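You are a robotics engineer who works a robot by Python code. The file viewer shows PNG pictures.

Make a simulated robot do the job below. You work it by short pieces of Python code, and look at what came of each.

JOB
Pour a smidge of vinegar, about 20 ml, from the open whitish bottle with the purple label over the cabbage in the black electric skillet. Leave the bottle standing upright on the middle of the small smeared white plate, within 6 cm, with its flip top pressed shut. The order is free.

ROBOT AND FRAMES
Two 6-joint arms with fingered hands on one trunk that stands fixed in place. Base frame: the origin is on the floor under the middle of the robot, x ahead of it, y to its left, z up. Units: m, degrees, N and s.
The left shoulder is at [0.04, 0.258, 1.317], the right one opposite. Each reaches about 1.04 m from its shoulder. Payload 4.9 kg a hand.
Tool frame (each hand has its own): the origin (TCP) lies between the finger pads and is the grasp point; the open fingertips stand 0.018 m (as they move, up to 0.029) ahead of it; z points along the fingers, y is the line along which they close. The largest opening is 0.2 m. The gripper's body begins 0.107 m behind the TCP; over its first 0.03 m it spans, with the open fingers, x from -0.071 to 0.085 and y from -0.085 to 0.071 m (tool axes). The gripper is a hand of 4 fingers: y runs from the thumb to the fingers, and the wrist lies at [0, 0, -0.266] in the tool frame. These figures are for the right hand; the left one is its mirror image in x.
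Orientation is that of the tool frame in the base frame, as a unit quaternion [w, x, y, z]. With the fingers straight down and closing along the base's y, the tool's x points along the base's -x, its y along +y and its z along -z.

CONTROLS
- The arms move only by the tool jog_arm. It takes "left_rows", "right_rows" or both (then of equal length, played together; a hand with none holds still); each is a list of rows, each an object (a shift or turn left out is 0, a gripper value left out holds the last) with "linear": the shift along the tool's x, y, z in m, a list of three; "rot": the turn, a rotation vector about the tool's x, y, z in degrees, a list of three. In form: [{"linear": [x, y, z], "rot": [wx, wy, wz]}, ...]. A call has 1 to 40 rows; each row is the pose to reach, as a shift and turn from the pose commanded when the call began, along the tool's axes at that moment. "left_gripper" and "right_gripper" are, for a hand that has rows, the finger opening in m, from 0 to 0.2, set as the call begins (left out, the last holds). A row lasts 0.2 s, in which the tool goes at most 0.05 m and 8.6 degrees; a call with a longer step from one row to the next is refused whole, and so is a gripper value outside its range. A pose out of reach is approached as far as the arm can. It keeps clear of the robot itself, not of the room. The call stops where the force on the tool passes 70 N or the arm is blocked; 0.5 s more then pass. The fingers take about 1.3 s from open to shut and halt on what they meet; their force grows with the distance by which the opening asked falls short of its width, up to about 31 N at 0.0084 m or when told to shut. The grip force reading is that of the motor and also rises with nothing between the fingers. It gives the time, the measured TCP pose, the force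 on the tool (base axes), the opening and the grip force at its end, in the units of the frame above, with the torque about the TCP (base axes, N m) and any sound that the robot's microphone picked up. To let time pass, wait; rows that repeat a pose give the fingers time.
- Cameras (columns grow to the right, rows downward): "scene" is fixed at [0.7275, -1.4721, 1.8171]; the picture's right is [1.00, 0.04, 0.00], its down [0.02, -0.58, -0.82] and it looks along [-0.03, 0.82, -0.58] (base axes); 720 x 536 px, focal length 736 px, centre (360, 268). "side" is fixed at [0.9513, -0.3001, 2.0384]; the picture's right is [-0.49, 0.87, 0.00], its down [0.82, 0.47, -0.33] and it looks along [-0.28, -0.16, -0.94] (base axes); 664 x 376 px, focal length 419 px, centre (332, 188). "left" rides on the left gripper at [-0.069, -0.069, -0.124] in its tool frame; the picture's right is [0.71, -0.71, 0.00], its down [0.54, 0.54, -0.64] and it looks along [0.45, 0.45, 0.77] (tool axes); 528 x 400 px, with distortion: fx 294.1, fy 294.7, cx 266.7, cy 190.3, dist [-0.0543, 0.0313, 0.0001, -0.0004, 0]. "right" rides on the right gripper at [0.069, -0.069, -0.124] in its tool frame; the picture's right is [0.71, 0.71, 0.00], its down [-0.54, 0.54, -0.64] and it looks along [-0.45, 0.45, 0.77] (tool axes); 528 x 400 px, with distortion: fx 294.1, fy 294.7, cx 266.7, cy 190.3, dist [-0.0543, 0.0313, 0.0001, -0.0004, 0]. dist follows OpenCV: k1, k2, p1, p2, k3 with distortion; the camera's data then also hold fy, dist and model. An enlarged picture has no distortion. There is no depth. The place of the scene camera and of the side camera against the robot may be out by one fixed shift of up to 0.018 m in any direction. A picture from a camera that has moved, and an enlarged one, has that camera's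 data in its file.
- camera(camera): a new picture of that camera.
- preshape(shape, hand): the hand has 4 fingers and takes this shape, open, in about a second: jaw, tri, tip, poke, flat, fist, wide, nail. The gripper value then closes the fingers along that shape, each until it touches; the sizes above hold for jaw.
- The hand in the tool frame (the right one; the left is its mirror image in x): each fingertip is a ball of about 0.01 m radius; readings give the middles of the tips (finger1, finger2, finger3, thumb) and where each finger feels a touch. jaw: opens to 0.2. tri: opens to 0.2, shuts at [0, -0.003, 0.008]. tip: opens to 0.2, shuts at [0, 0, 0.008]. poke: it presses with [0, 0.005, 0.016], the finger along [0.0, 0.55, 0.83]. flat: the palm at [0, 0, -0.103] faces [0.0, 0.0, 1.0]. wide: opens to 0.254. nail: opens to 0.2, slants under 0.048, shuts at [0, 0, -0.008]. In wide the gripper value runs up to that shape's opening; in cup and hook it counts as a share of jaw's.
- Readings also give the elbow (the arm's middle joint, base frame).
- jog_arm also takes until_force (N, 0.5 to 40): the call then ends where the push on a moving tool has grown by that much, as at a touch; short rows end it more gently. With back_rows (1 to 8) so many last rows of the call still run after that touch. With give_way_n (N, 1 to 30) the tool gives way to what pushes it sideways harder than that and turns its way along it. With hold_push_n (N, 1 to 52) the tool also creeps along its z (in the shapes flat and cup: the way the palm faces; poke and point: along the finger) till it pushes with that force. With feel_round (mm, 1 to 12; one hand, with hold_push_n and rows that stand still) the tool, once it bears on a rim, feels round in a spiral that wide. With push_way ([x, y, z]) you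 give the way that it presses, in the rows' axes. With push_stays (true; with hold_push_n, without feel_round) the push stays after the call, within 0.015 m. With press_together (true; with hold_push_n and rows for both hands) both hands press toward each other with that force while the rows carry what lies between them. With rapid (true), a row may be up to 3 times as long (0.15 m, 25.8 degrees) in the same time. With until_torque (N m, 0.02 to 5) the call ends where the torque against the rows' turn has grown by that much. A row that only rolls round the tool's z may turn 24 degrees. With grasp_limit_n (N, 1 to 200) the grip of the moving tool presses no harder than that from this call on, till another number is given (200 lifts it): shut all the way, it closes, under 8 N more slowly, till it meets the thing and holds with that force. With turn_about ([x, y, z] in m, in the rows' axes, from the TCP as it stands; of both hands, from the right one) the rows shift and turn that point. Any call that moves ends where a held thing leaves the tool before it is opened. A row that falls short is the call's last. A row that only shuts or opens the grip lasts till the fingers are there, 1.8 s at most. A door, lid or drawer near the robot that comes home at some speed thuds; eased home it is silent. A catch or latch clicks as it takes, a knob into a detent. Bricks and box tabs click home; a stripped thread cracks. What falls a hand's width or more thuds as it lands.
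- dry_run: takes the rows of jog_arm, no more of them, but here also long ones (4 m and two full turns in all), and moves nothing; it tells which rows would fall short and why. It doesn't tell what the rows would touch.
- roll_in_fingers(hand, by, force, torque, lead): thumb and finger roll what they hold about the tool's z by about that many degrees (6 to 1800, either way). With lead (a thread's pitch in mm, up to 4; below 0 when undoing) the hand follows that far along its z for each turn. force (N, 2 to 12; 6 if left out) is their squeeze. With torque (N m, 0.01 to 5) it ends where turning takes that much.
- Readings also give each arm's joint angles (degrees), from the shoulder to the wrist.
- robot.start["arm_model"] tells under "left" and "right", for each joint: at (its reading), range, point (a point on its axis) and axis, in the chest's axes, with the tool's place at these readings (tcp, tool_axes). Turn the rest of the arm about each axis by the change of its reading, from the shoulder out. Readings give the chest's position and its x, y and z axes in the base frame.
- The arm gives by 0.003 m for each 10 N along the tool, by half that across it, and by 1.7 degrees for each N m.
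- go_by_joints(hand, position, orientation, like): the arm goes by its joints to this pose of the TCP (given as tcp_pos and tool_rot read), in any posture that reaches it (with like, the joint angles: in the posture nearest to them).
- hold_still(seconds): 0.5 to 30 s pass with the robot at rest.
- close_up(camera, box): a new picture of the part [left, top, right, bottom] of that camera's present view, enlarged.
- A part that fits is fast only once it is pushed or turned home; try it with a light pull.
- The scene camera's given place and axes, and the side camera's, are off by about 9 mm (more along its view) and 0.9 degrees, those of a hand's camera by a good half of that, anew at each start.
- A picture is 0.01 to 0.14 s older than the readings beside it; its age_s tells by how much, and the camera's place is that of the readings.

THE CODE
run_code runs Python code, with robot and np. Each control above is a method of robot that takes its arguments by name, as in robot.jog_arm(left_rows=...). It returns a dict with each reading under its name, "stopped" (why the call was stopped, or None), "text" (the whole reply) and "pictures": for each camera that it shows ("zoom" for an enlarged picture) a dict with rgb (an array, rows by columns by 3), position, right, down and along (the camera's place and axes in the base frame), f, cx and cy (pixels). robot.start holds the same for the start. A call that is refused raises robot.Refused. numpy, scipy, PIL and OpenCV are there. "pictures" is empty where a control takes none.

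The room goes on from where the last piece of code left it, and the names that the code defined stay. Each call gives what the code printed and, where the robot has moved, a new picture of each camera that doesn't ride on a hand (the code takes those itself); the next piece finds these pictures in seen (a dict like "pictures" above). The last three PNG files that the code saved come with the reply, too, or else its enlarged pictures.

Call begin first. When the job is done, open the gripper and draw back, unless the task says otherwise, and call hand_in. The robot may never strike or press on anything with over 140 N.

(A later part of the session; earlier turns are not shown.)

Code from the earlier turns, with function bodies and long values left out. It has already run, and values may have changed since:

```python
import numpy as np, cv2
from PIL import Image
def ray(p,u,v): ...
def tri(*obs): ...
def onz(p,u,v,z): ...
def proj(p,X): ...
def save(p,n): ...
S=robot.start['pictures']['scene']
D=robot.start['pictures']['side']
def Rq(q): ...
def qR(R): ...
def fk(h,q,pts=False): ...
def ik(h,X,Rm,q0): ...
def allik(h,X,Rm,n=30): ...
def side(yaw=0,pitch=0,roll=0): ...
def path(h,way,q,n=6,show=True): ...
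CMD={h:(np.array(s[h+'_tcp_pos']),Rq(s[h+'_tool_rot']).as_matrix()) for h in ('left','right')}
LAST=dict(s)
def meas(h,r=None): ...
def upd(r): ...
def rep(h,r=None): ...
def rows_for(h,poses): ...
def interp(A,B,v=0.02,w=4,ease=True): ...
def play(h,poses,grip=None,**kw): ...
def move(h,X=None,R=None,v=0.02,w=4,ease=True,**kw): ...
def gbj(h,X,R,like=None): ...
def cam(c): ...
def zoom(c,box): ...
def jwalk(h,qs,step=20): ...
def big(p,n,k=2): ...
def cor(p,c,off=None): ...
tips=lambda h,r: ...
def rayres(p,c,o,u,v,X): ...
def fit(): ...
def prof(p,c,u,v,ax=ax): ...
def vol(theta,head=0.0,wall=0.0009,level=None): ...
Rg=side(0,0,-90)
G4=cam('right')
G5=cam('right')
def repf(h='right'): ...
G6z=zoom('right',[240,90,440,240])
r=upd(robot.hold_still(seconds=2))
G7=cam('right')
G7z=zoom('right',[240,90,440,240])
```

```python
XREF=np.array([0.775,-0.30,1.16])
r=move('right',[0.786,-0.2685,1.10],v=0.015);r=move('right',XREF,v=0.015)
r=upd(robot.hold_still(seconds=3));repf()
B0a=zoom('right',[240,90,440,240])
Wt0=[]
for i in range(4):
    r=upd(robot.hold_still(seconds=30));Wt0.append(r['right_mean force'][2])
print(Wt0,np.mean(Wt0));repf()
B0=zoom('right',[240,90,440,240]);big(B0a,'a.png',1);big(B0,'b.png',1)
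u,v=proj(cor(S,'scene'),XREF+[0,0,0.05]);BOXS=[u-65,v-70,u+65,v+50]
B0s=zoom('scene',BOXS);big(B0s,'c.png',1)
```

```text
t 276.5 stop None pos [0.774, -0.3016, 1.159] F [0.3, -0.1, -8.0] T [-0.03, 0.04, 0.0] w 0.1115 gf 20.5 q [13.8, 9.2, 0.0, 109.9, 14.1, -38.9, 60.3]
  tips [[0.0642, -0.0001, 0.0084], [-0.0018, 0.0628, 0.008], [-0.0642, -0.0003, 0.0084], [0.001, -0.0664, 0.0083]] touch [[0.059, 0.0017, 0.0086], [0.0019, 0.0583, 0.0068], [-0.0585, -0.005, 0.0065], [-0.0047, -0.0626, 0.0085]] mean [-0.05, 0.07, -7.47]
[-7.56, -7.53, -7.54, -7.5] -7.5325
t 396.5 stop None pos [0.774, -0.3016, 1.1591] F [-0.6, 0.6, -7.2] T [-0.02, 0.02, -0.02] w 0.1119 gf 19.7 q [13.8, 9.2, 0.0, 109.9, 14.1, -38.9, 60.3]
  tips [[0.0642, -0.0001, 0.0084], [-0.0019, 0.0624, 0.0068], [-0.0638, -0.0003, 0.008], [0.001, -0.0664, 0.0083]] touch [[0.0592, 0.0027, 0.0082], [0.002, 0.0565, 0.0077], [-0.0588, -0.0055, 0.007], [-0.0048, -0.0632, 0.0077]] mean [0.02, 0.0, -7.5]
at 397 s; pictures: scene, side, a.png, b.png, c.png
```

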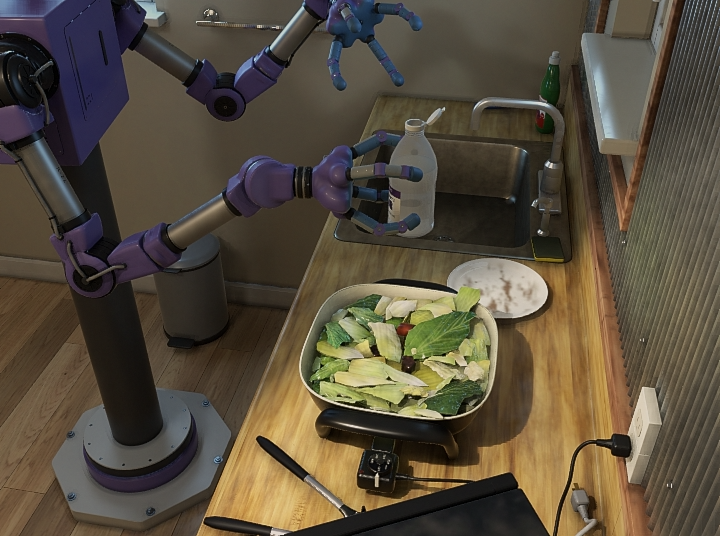

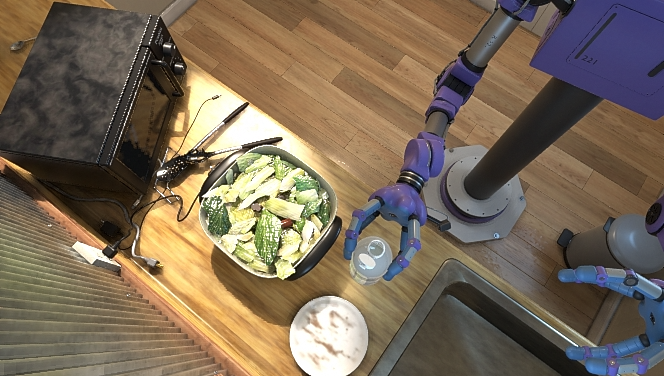

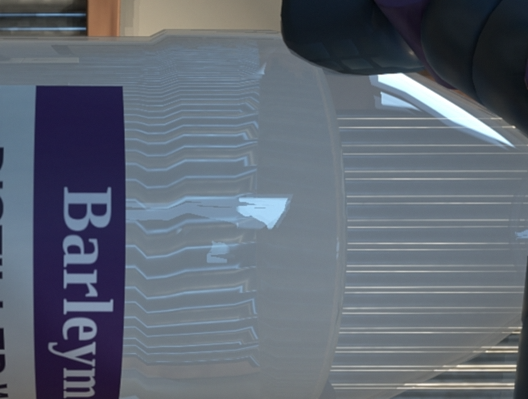

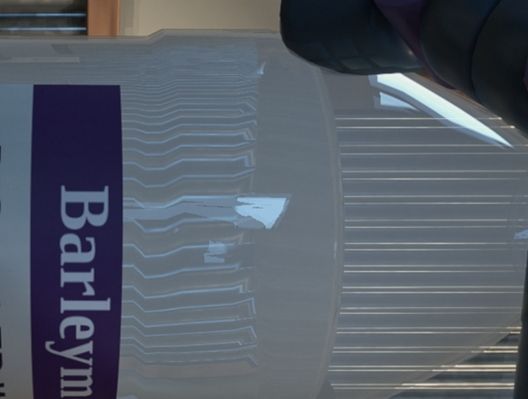

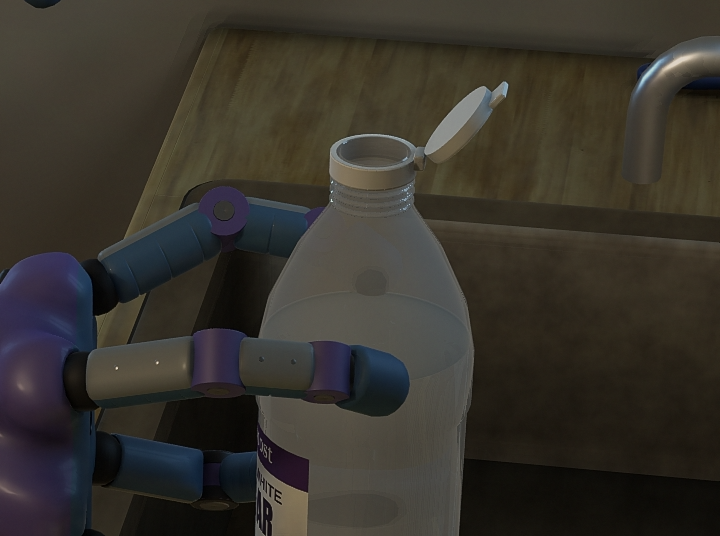

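```python
def ppose(th):
    z=np.interp(th,[0,45,62,90],[1.16,1.145,1.128,1.128])
    return np.array([0.755,-0.475,z]),side(0,0,-90+th)
def tilt_rows(a,b,w=2.0):
    n=max(1,int(np.ceil(abs(b-a)/w*1.5)));t=np.arange(1,n+1)/n;t=3*t*t-2*t**3
    return [ppose(a+(b-a)*x) for x in t]
print(robot.dry_run(right_rows=rows_for('right',[ppose(t) for t in range(0,81,8)]))['text'])
r=move('right',*ppose(0),v=0.015)
r=play('right',tilt_rows(0,62,2.5));r=upd(robot.hold_still(seconds=2));repf()
def tilt_meas():
    X,R=meas('right');up=R@(side(0,0,-90).T@[0,0,1]);return np.degrees(np.arccos(up[2]))
print('tilt',tilt_meas())
M=ppose(75)[0]+[0.002,-0.119,0.032]
u,v=proj(cor(S,'scene'),M);BOXM=[u-70,v-45,u+70,v+60];BOXW=[u-110,v-70,u+110,v+110]
u,v=proj(cor(D,'side'),M);BOXD=[u-50,v-35,u+110,v+85]
big(zoom('scene',BOXM),'a.png',1);big(zoom('side',BOXD),'b.png',1);save(cam('right'),'c.png')
```

```text
every row is in reach
right fingertips at the last pose, as now bent (base frame): [[0.763, -0.511, 1.181], [0.762, -0.525, 1.09], [0.763, -0.437, 1.076], [0.763, -0.42, 1.166]]
t 410.8 stop None pos [0.7548, -0.4748, 1.1277] F [0.7, 0.3, -8.3] T [-0.13, 0.04, -0.05] w 0.1108 gf 19.8 q [5.6, 43.0, 0.0, 102.7, 18.2, -20.0, 142.3]
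  tips [[0.0642, -0.0001, 0.0084], [-0.0019, 0.0624, 0.0068], [-0.0644, 0.0002, 0.0078], [-0.0002, -0.0657, 0.0077]] touch [[0.059, 0.0029, 0.0074], [0.0017, 0.0586, 0.0068], [-0.0587, -0.0043, 0.0068], [-0.0048, -0.0611, 0.0086]] mean [-0.15, 0.06, -7.63]
tilt 61.913403590220355
at 411 s; pictures: scene, side, a.png, b.png, c.png
```

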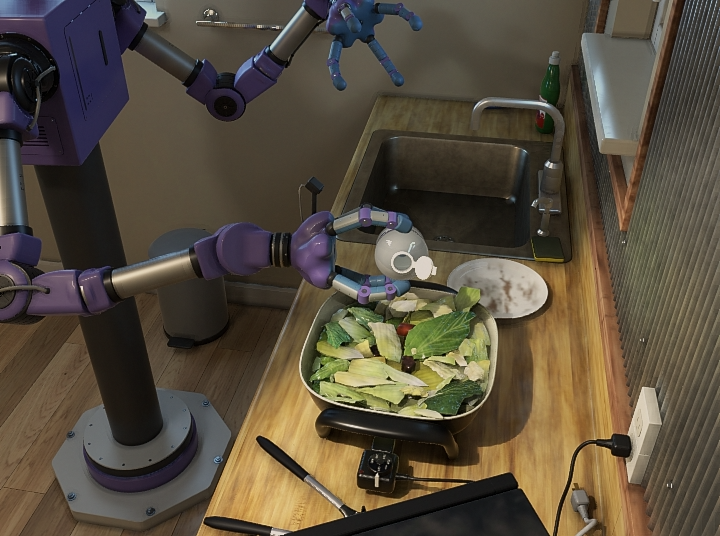

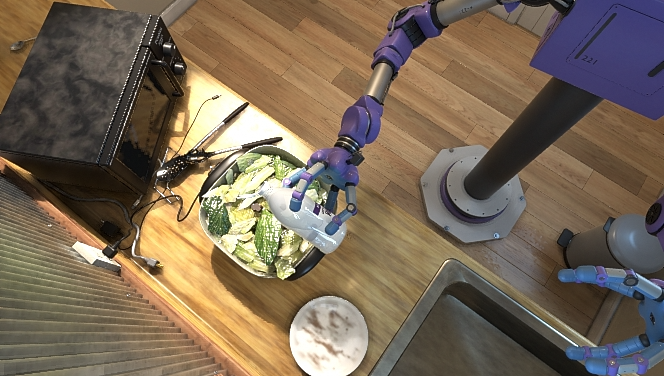

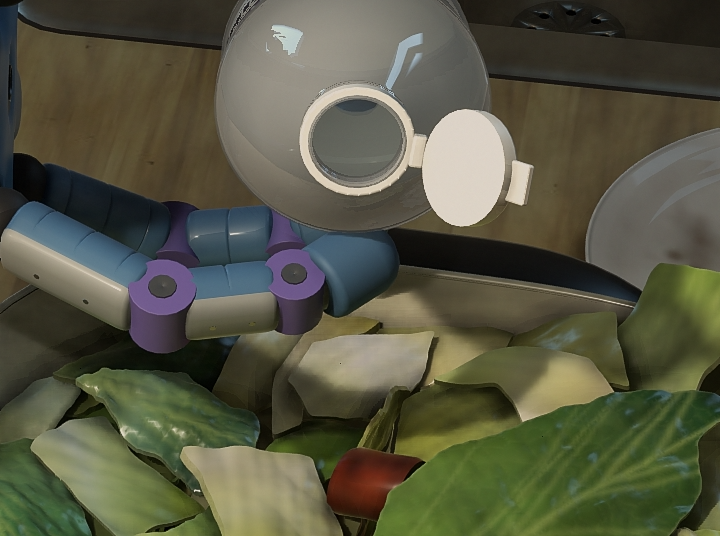

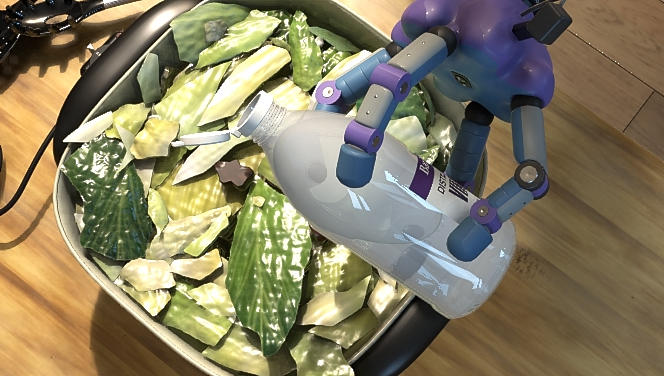

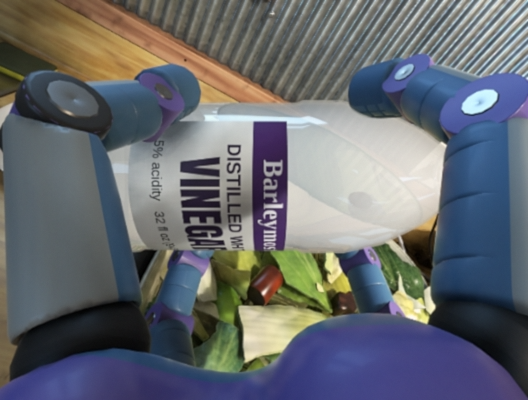

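```python
TH=62
def go(th,w=0.7,hold=0):
    global TH
    r=play('right',tilt_rows(TH,th,w)+[ppose(th)]*hold);TH=th;return r
u,v=proj(cor(S,'scene'),M);BOXM=[u-60,v-35,u+60,v+55]
def strip(ps,name,crop=(200,20,520,400),k=1):
    ims=[p['rgb'][crop[1]:crop[3],crop[0]:crop[2]] for p in ps]
    im=Image.fromarray(np.concatenate(ims,1));im.resize((im.width*k,im.height*k),Image.LANCZOS).save(name)
ps=[];pd=[]
for th in (67,70):
    go(th,hold=5);ps.append(zoom('scene',BOXM));pd.append(zoom('side',BOXD));print(th,tilt_meas(),LAST['t'])
go(68)
strip(ps,'a.png',(230,60,490,400),2);save(pd[-1],'b.png');print(LAST['t'])
```

```text
67 67.0159205757115 414.2
70 69.74990675382242 416.7
418.2
at 418 s; pictures: scene, side, a.png, b.png
```

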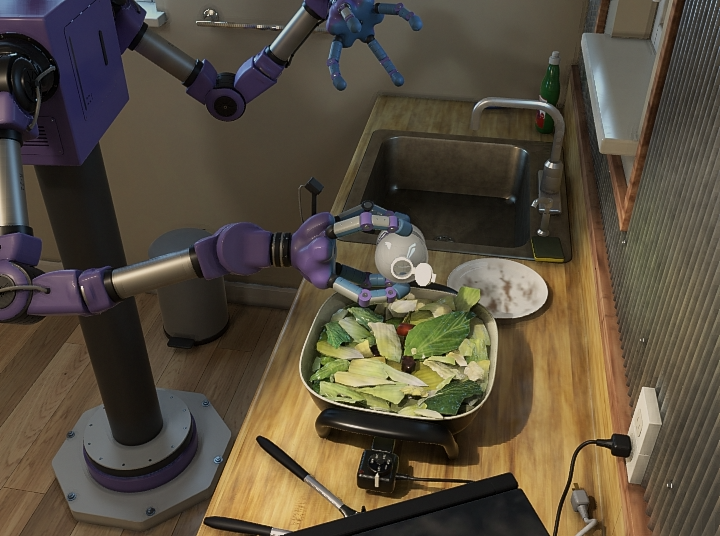

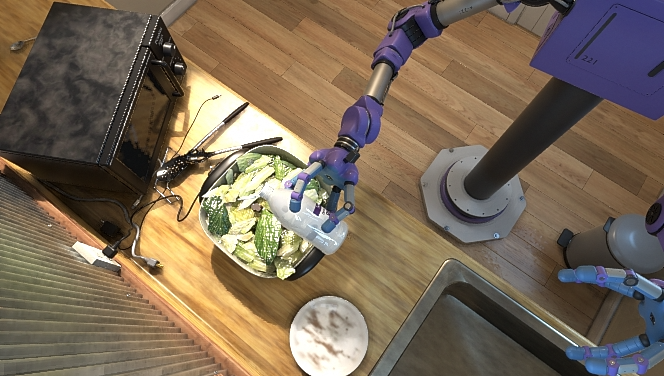

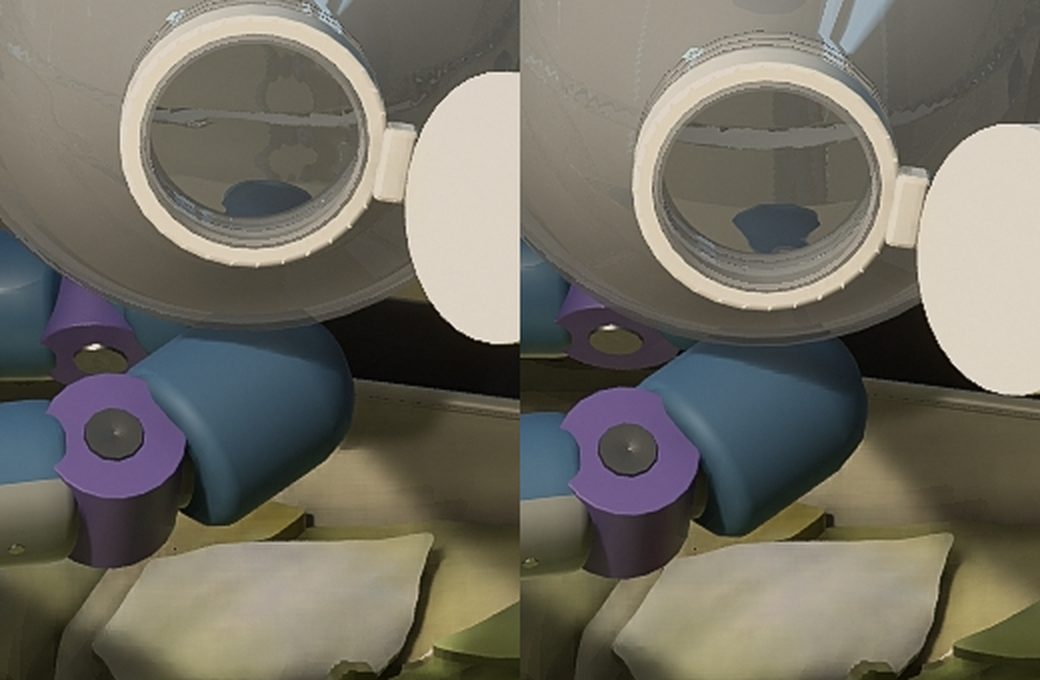

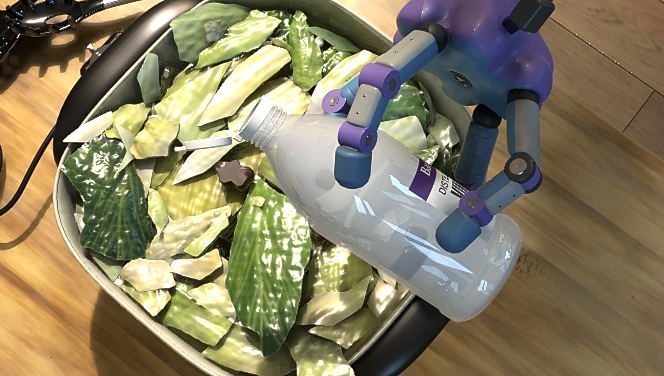

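```python
def burst(th,hold=3,back=69,npic=1):
    t0=LAST['t'];r=go(th,w=1.0,hold=hold);tm=tilt_meas();t1=r['t'];out=[]
    for i in range(npic): out.append(zoom('scene',BOXM))
    d=zoom('side',BOXD)
    r=go(back,w=1.5);print('cmd',th,'meas',round(tm,2),'times',t0,t1,r['t'],[l for l in r['text'].split('\n') if 'sound' in l.lower() or 'heard' in l.lower()])
    return out,d
go(69)
ps=[]
for th in (71.5,72.5):
    o,d=burst(th);ps+=o
strip(ps,'a.png',(230,80,490,460),2);save(d,'b.png')
```

```text
cmd 71.5 meas 71.32 times 419.8 421.3 422.4 []
cmd 72.5 meas 72.48 times 422.4 424.3 425.4 []
at 425 s; pictures: scene, side, a.png, b.png
```

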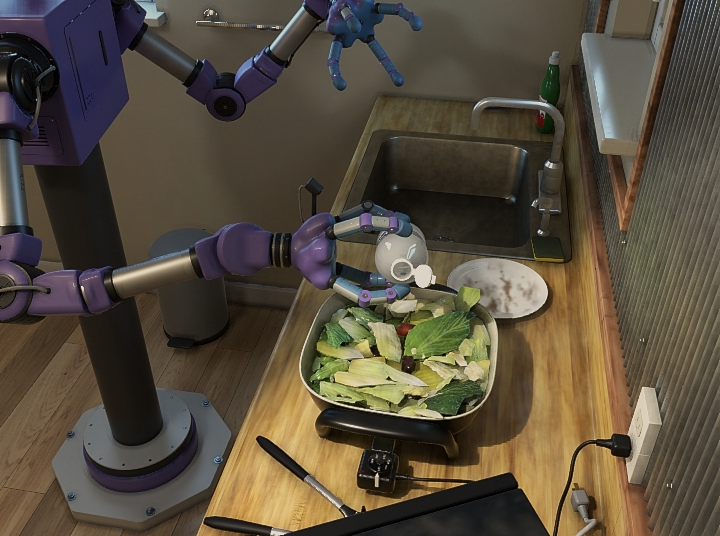

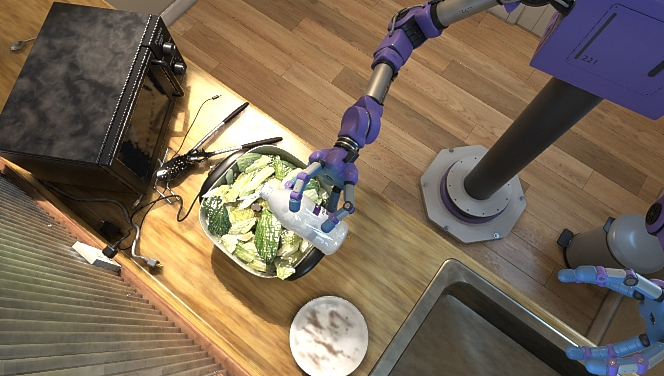

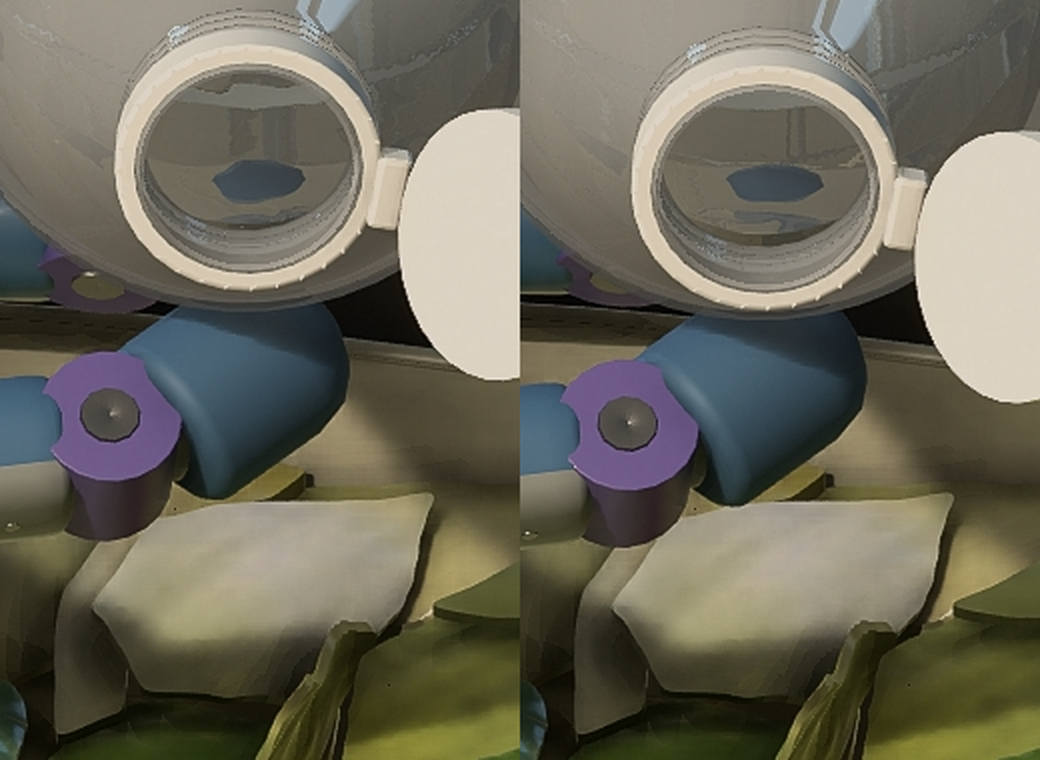

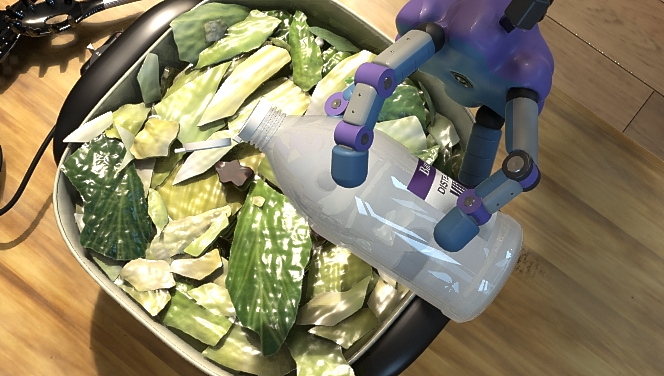

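```python
ps=[]
for th in (73.4,74.2):
    o,d=burst(th,back=70);ps+=o
strip(ps,'a.png',(230,100,490,500),2);save(d,'b.png')
```

```text
cmd 73.4 meas 73.15 times 425.4 428.0 429.1 []
cmd 74.2 meas 74.08 times 429.1 431.2 432.7 []
at 433 s; pictures: scene, side, a.png, b.png
```

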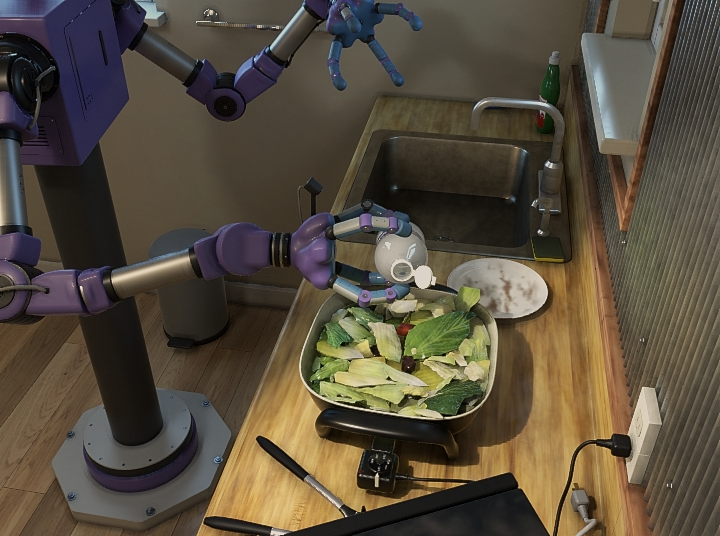

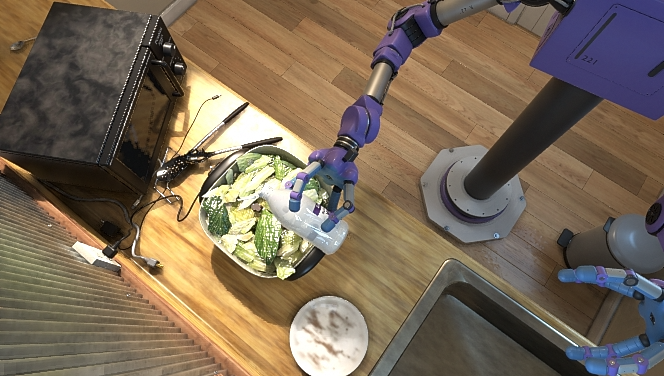

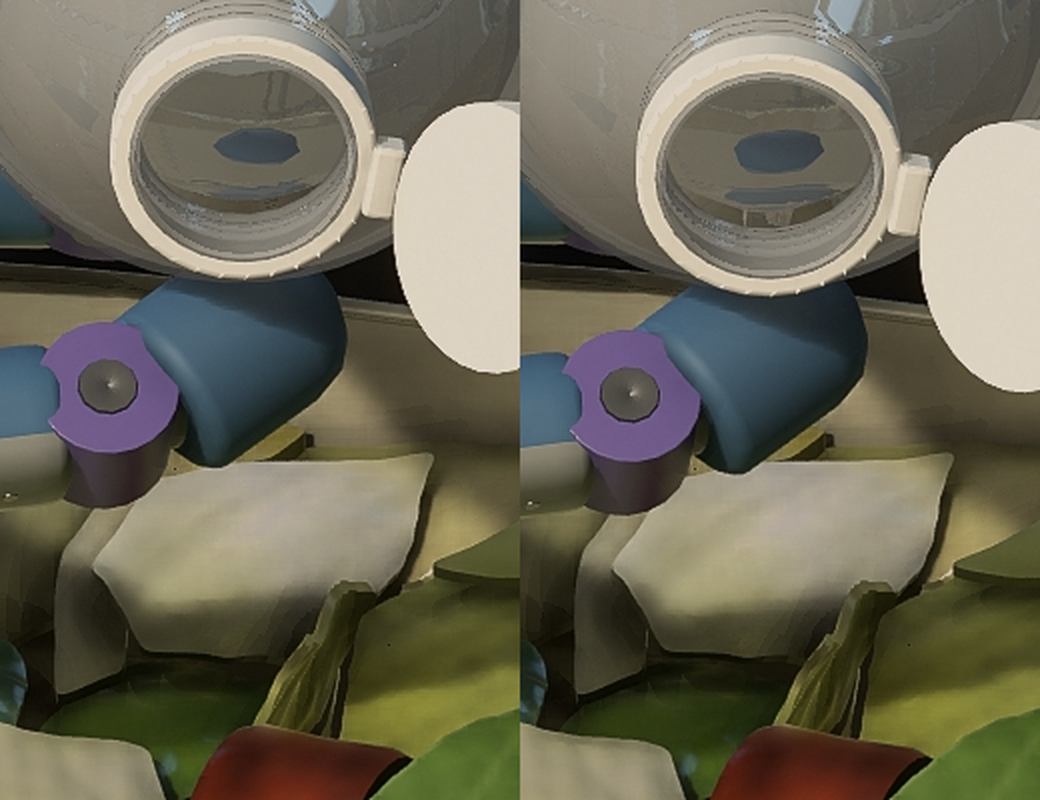

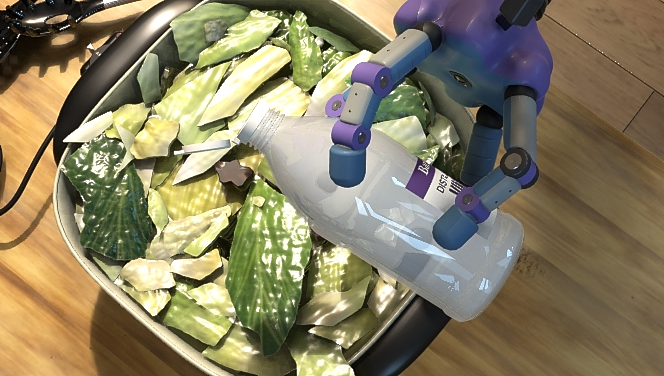

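```python
r=upd(robot.hold_still(seconds=30));print(r['right_mean force'])
if r['right_mean force'][2]<-7.45:
    o,d=burst(75.0,back=70)
    save(o[0],'a.png');save(d,'b.png')
```

```text
[-0.01, -0.02, -7.59]
cmd 75.0 meas 74.74 times 463.3 465.6 466.8 []
at 467 s; pictures: scene, side, a.png, b.png
```

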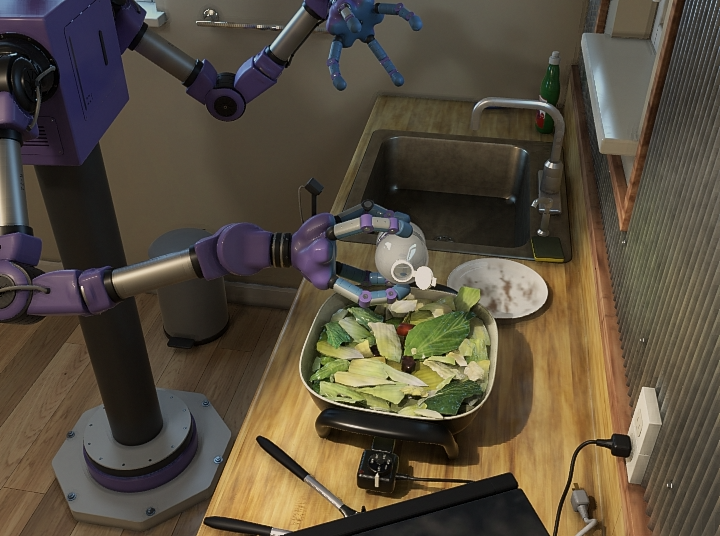

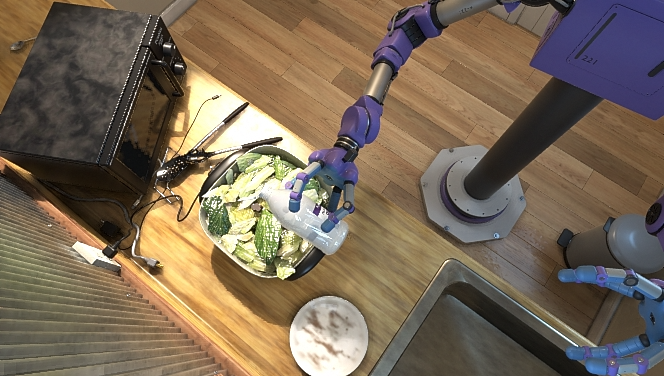

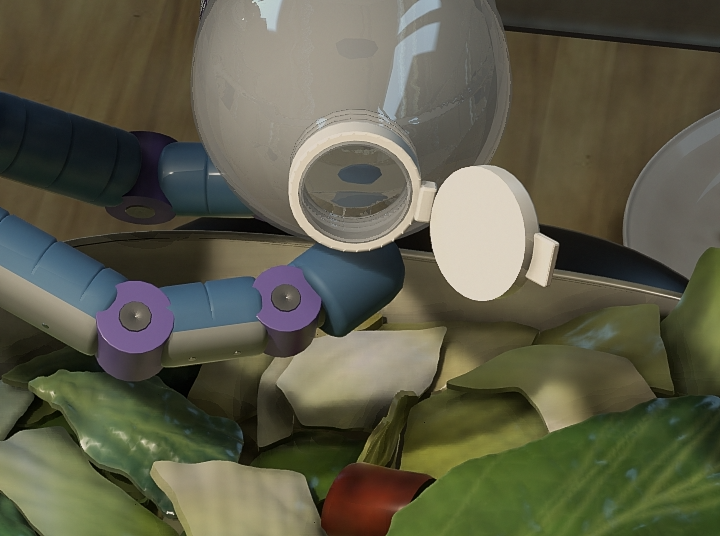

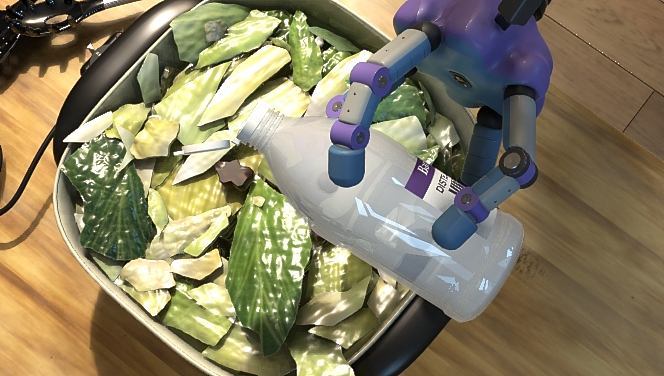

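```python
o,d=burst(75.8,back=71)
strip(o,'a.png',(200,100,520,536),2);save(d,'b.png')
```

```text
cmd 75.8 meas 75.74 times 466.8 469.8 471.1 []
at 471 s; pictures: scene, side, a.png, b.png
```

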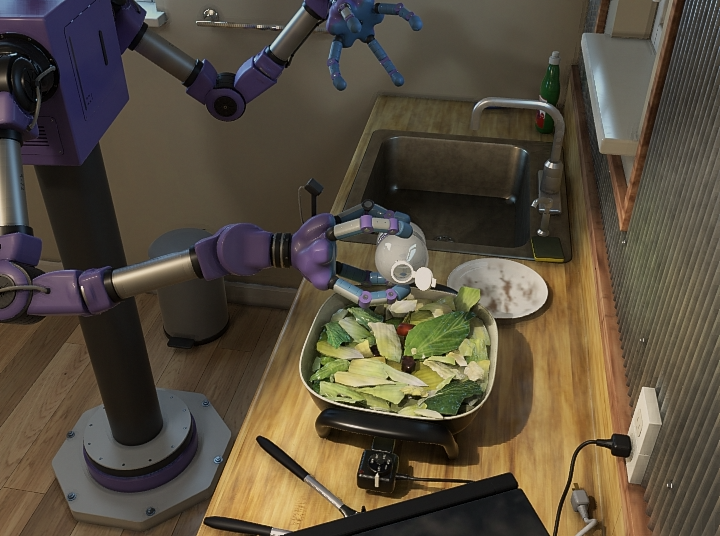

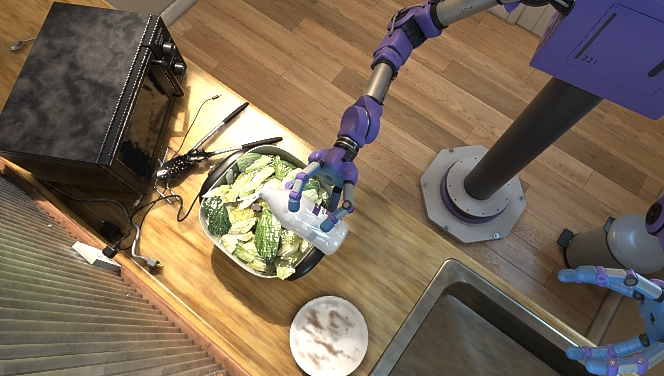

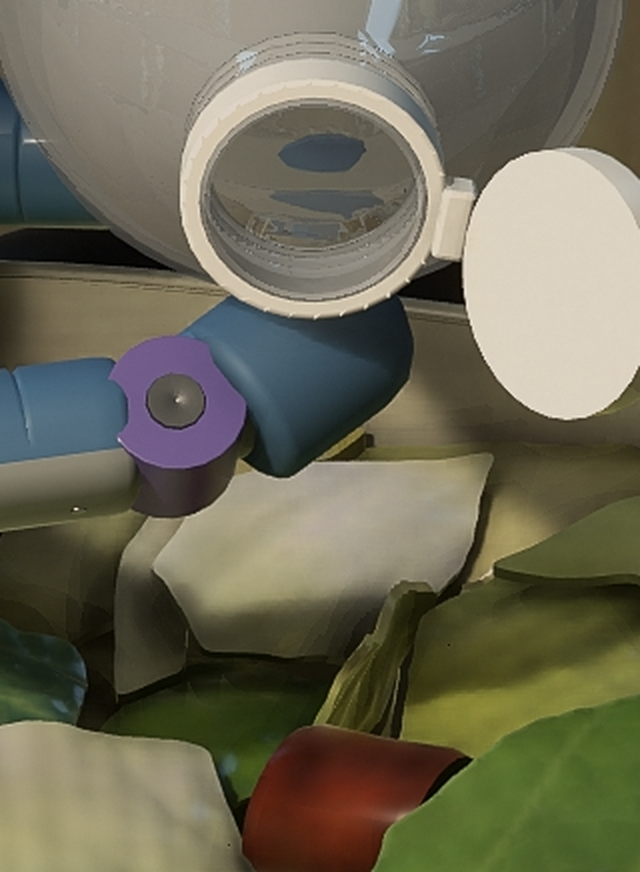

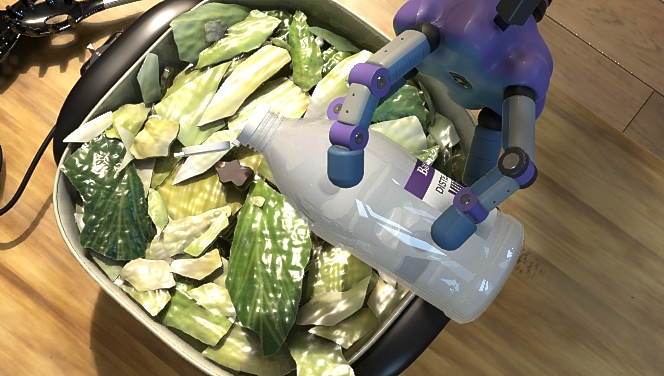

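```python
o,d=burst(76.6,back=71)
strip(o,'a.png',(200,100,520,536),2);save(d,'b.png')
r=upd(robot.hold_still(seconds=30));print(r['right_mean force'])
```

```text
cmd 76.6 meas 76.51 times 471.1 474.6 476.1 []
[0.04, 0.04, -7.55]
at 506 s; pictures: scene, side, a.png, b.png
```

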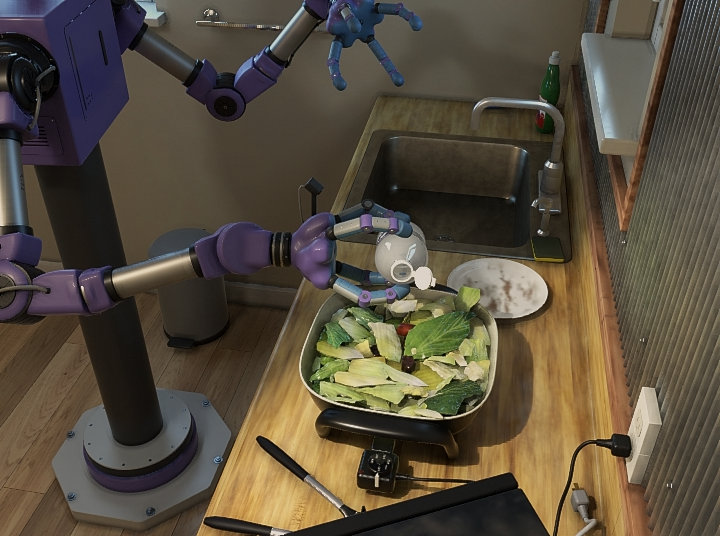

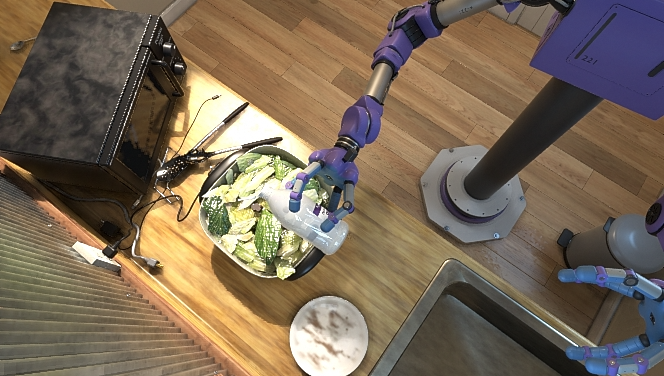

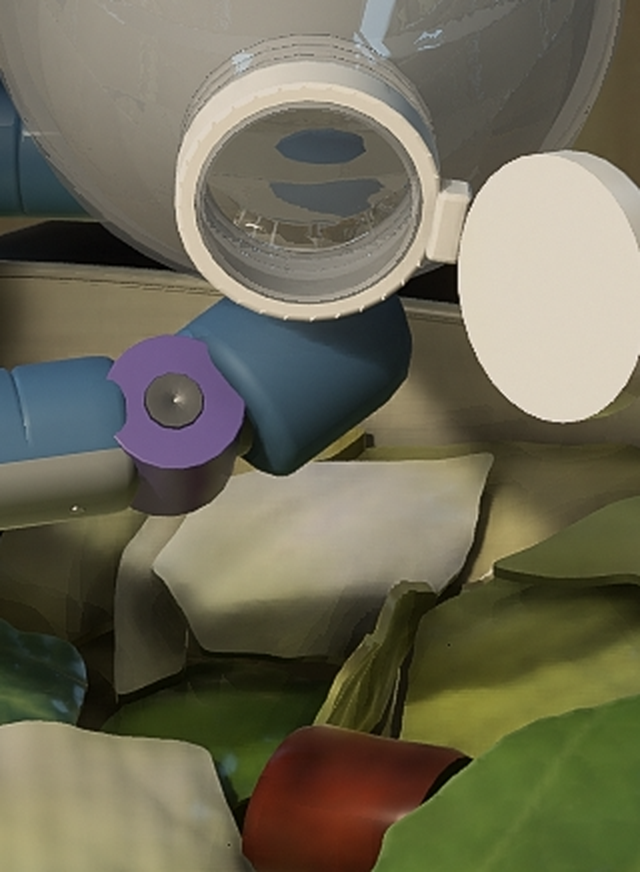

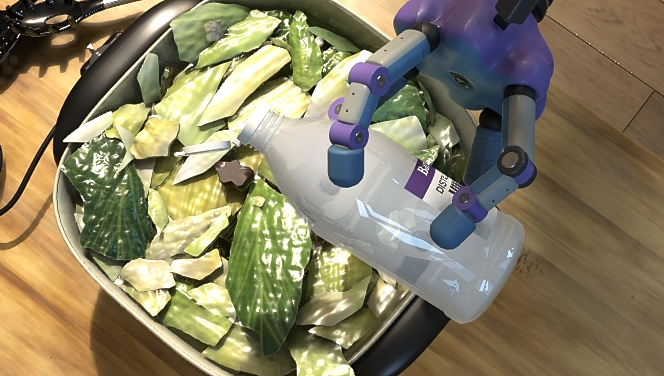

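```python
o,d=burst(77.4,back=72)
strip(o,'a.png',(200,100,520,536),2);save(d,'b.png')
r=upd(robot.hold_still(seconds=20));print(r['right_mean force'])
```

```text
cmd 77.4 meas 77.2 times 506.5 509.2 510.8 []
[-0.03, 0.01, -7.49]
at 531 s; pictures: scene, side, a.png, b.png
```

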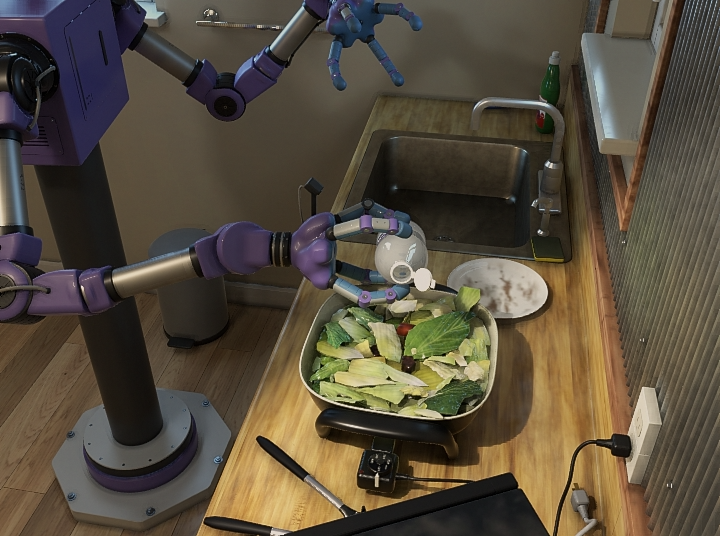

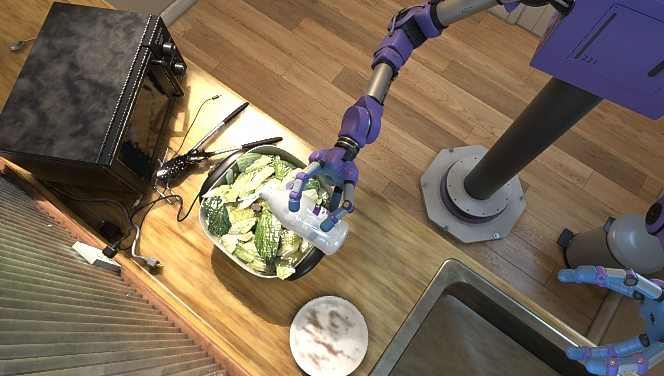

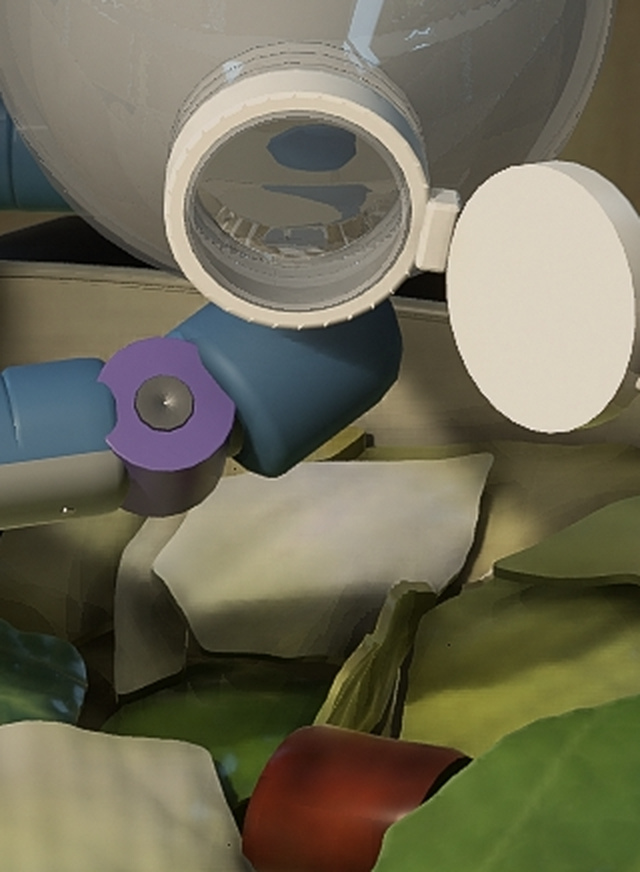

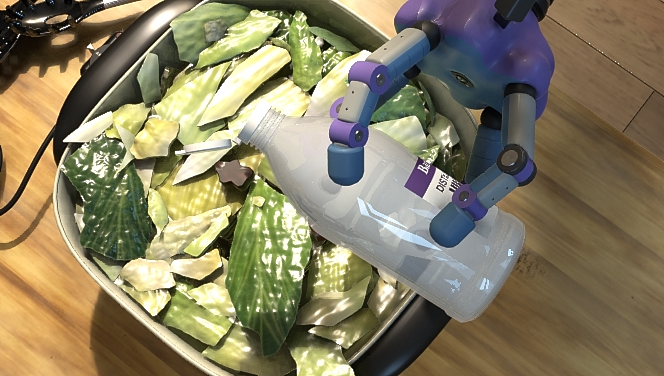

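```python
repf();H72=cam('right');save(H72,'c.png')
go(0,w=3.0);r=upd(robot.hold_still(seconds=4));repf()
B1=zoom('right',[240,90,440,240])
Image.fromarray(np.concatenate([B0['rgb'],B1['rgb']],0)).save('a.png')
```

```text
t 531.2 stop None pos [0.7543, -0.4745, 1.1277] F [0.8, 0.1, -7.2] T [-0.19, 0.04, 0.03] w 0.102 gf 19.7 q [5.8, 42.9, 0.0, 102.8, 17.9, -20.5, 153.0]
  tips [[0.0575, -0.0067, 0.0072], [-0.0061, 0.0609, 0.007], [-0.0638, 0.0077, 0.0074], [-0.0001, -0.0591, 0.007]] touch [[0.0518, -0.003, 0.0079], [-0.0018, 0.056, 0.0063], [-0.059, 0.0047, 0.0075], [-0.0049, -0.0535, 0.0081]] mean [-0.03, 0.01, -7.49]
t 542.6 stop None pos [0.7538, -0.4748, 1.1601] F [-1.0, -0.1, -6.6] T [0.03, 0.04, 0.01] w 0.1013 gf 20.2 q [7.2, 45.8, 0.0, 104.9, 21.3, -24.0, 82.3]
  tips [[0.0556, -0.0094, 0.0073], [-0.0067, 0.0594, 0.0073], [-0.0637, 0.0067, 0.008], [-0.0005, -0.0607, 0.0077]] touch [[0.0508, -0.0056, 0.0082], [-0.0035, 0.0543, 0.0074], [-0.0595, 0.0024, 0.0076], [-0.0039, -0.0549, 0.0089]] mean [0.01, -0.04, -7.61]
at 543 s; pictures: scene, side, c.png, a.png
```

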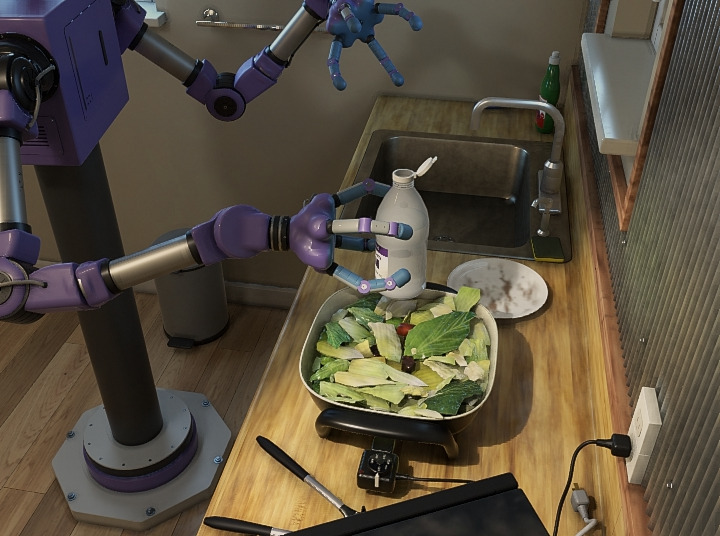

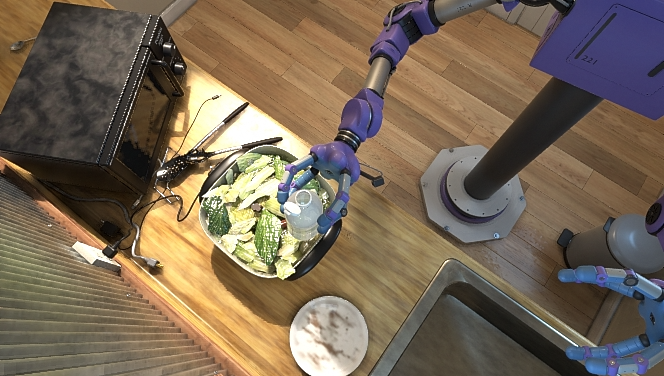

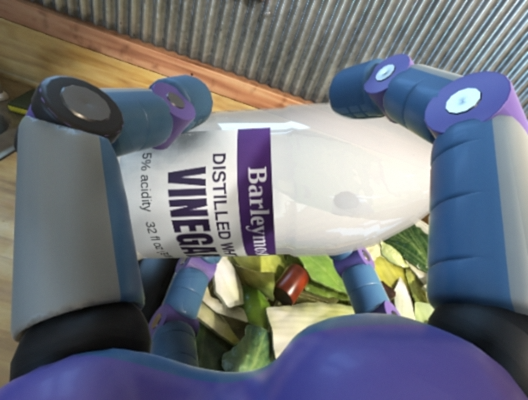

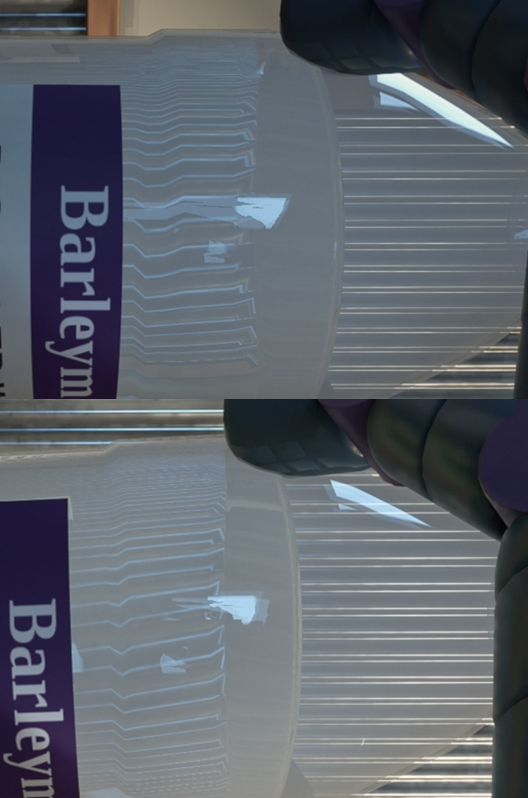

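```python
def gs():
    t=np.array(LAST['right_fingertips']);up=(t[:,0]+t[:,1])/2**.5;lf=(t[:,0]-t[:,1])/2**.5
    lag=np.degrees(((lf[0]+lf[1])/2-(lf[2]+lf[3])/2)/((up[0]+up[1])/2-(up[2]+up[3])/2))
    print('   grip w',LAST['right_gripper_width'],'up',(up*1000).round(0),'left',(lf*1000).round(0),'lag',round(lag,1))
    return lag
gs()
go(50,w=2.5);gs();go(72,w=2.0);gs()
r=upd(robot.hold_still(seconds=3));gs()
o,d=burst(77.6,back=72);gs()
strip(o,'a.png',(200,100,520,536),2);save(d,'b.png');save(cam('right'),'c.png')
```

```text
grip w 0.1013 up [ 33.  37. -40. -43.] left [ 46. -47. -50.  43.] lag 2.4
   grip w 0.101 up [ 33.  37. -40. -41.] left [ 45. -47. -52.  42.] lag 2.9
   grip w 0.1003 up [ 33.  37. -38. -42.] left [ 45. -47. -52.  42.] lag 3.2
   grip w 0.1003 up [ 33.  37. -38. -42.] left [ 45. -47. -52.  42.] lag 3.2
cmd 77.6 meas 77.54 times 555.4 557.9 559.4 []
   grip w 0.1002 up [ 33.  38. -39. -42.] left [ 45. -47. -50.  42.] lag 2.4
at 560 s; pictures: scene, side, a.png, b.png, c.png
```

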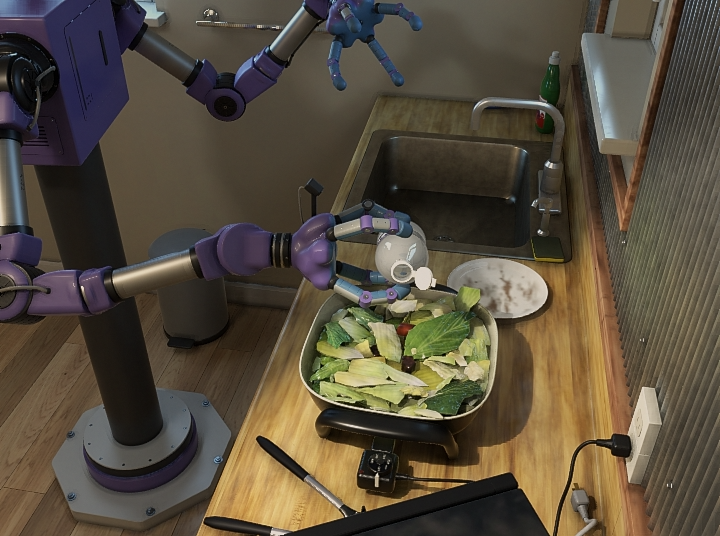

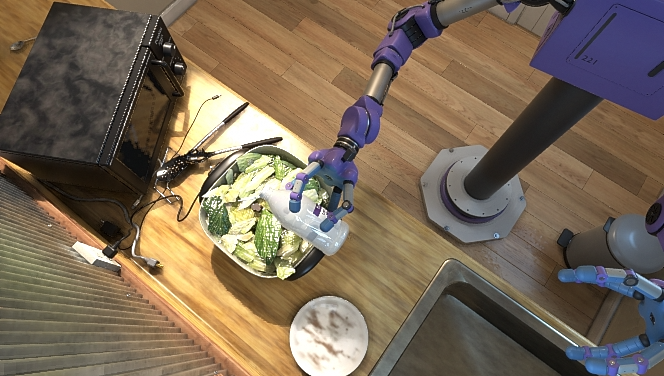

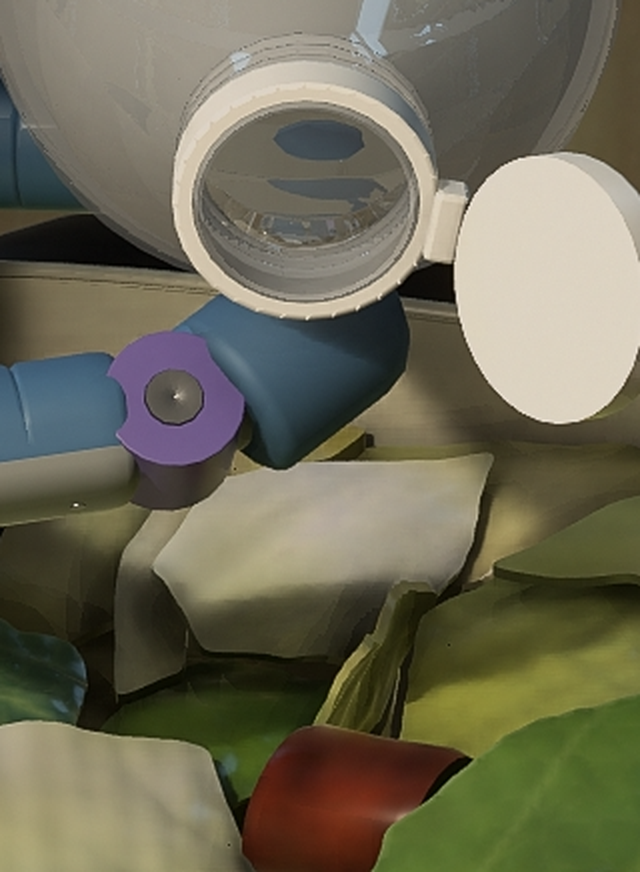

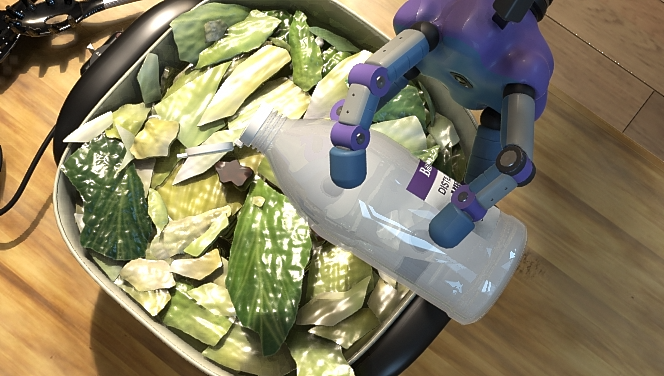

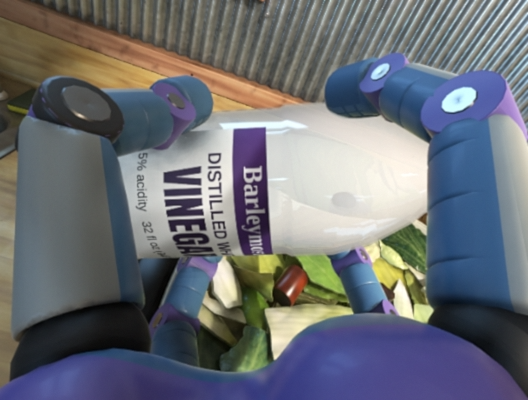

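```python
o,d=burst(78.5,back=73);gs()
strip(o,'a.png',(200,100,520,536),2);save(d,'b.png')
```

```text
cmd 78.5 meas 78.54 times 559.4 562.4 563.9 []
   grip w 0.1002 up [ 33.  38. -39. -41.] left [ 45. -47. -50.  41.] lag 2.9
at 564 s; pictures: scene, side, a.png, b.png
```

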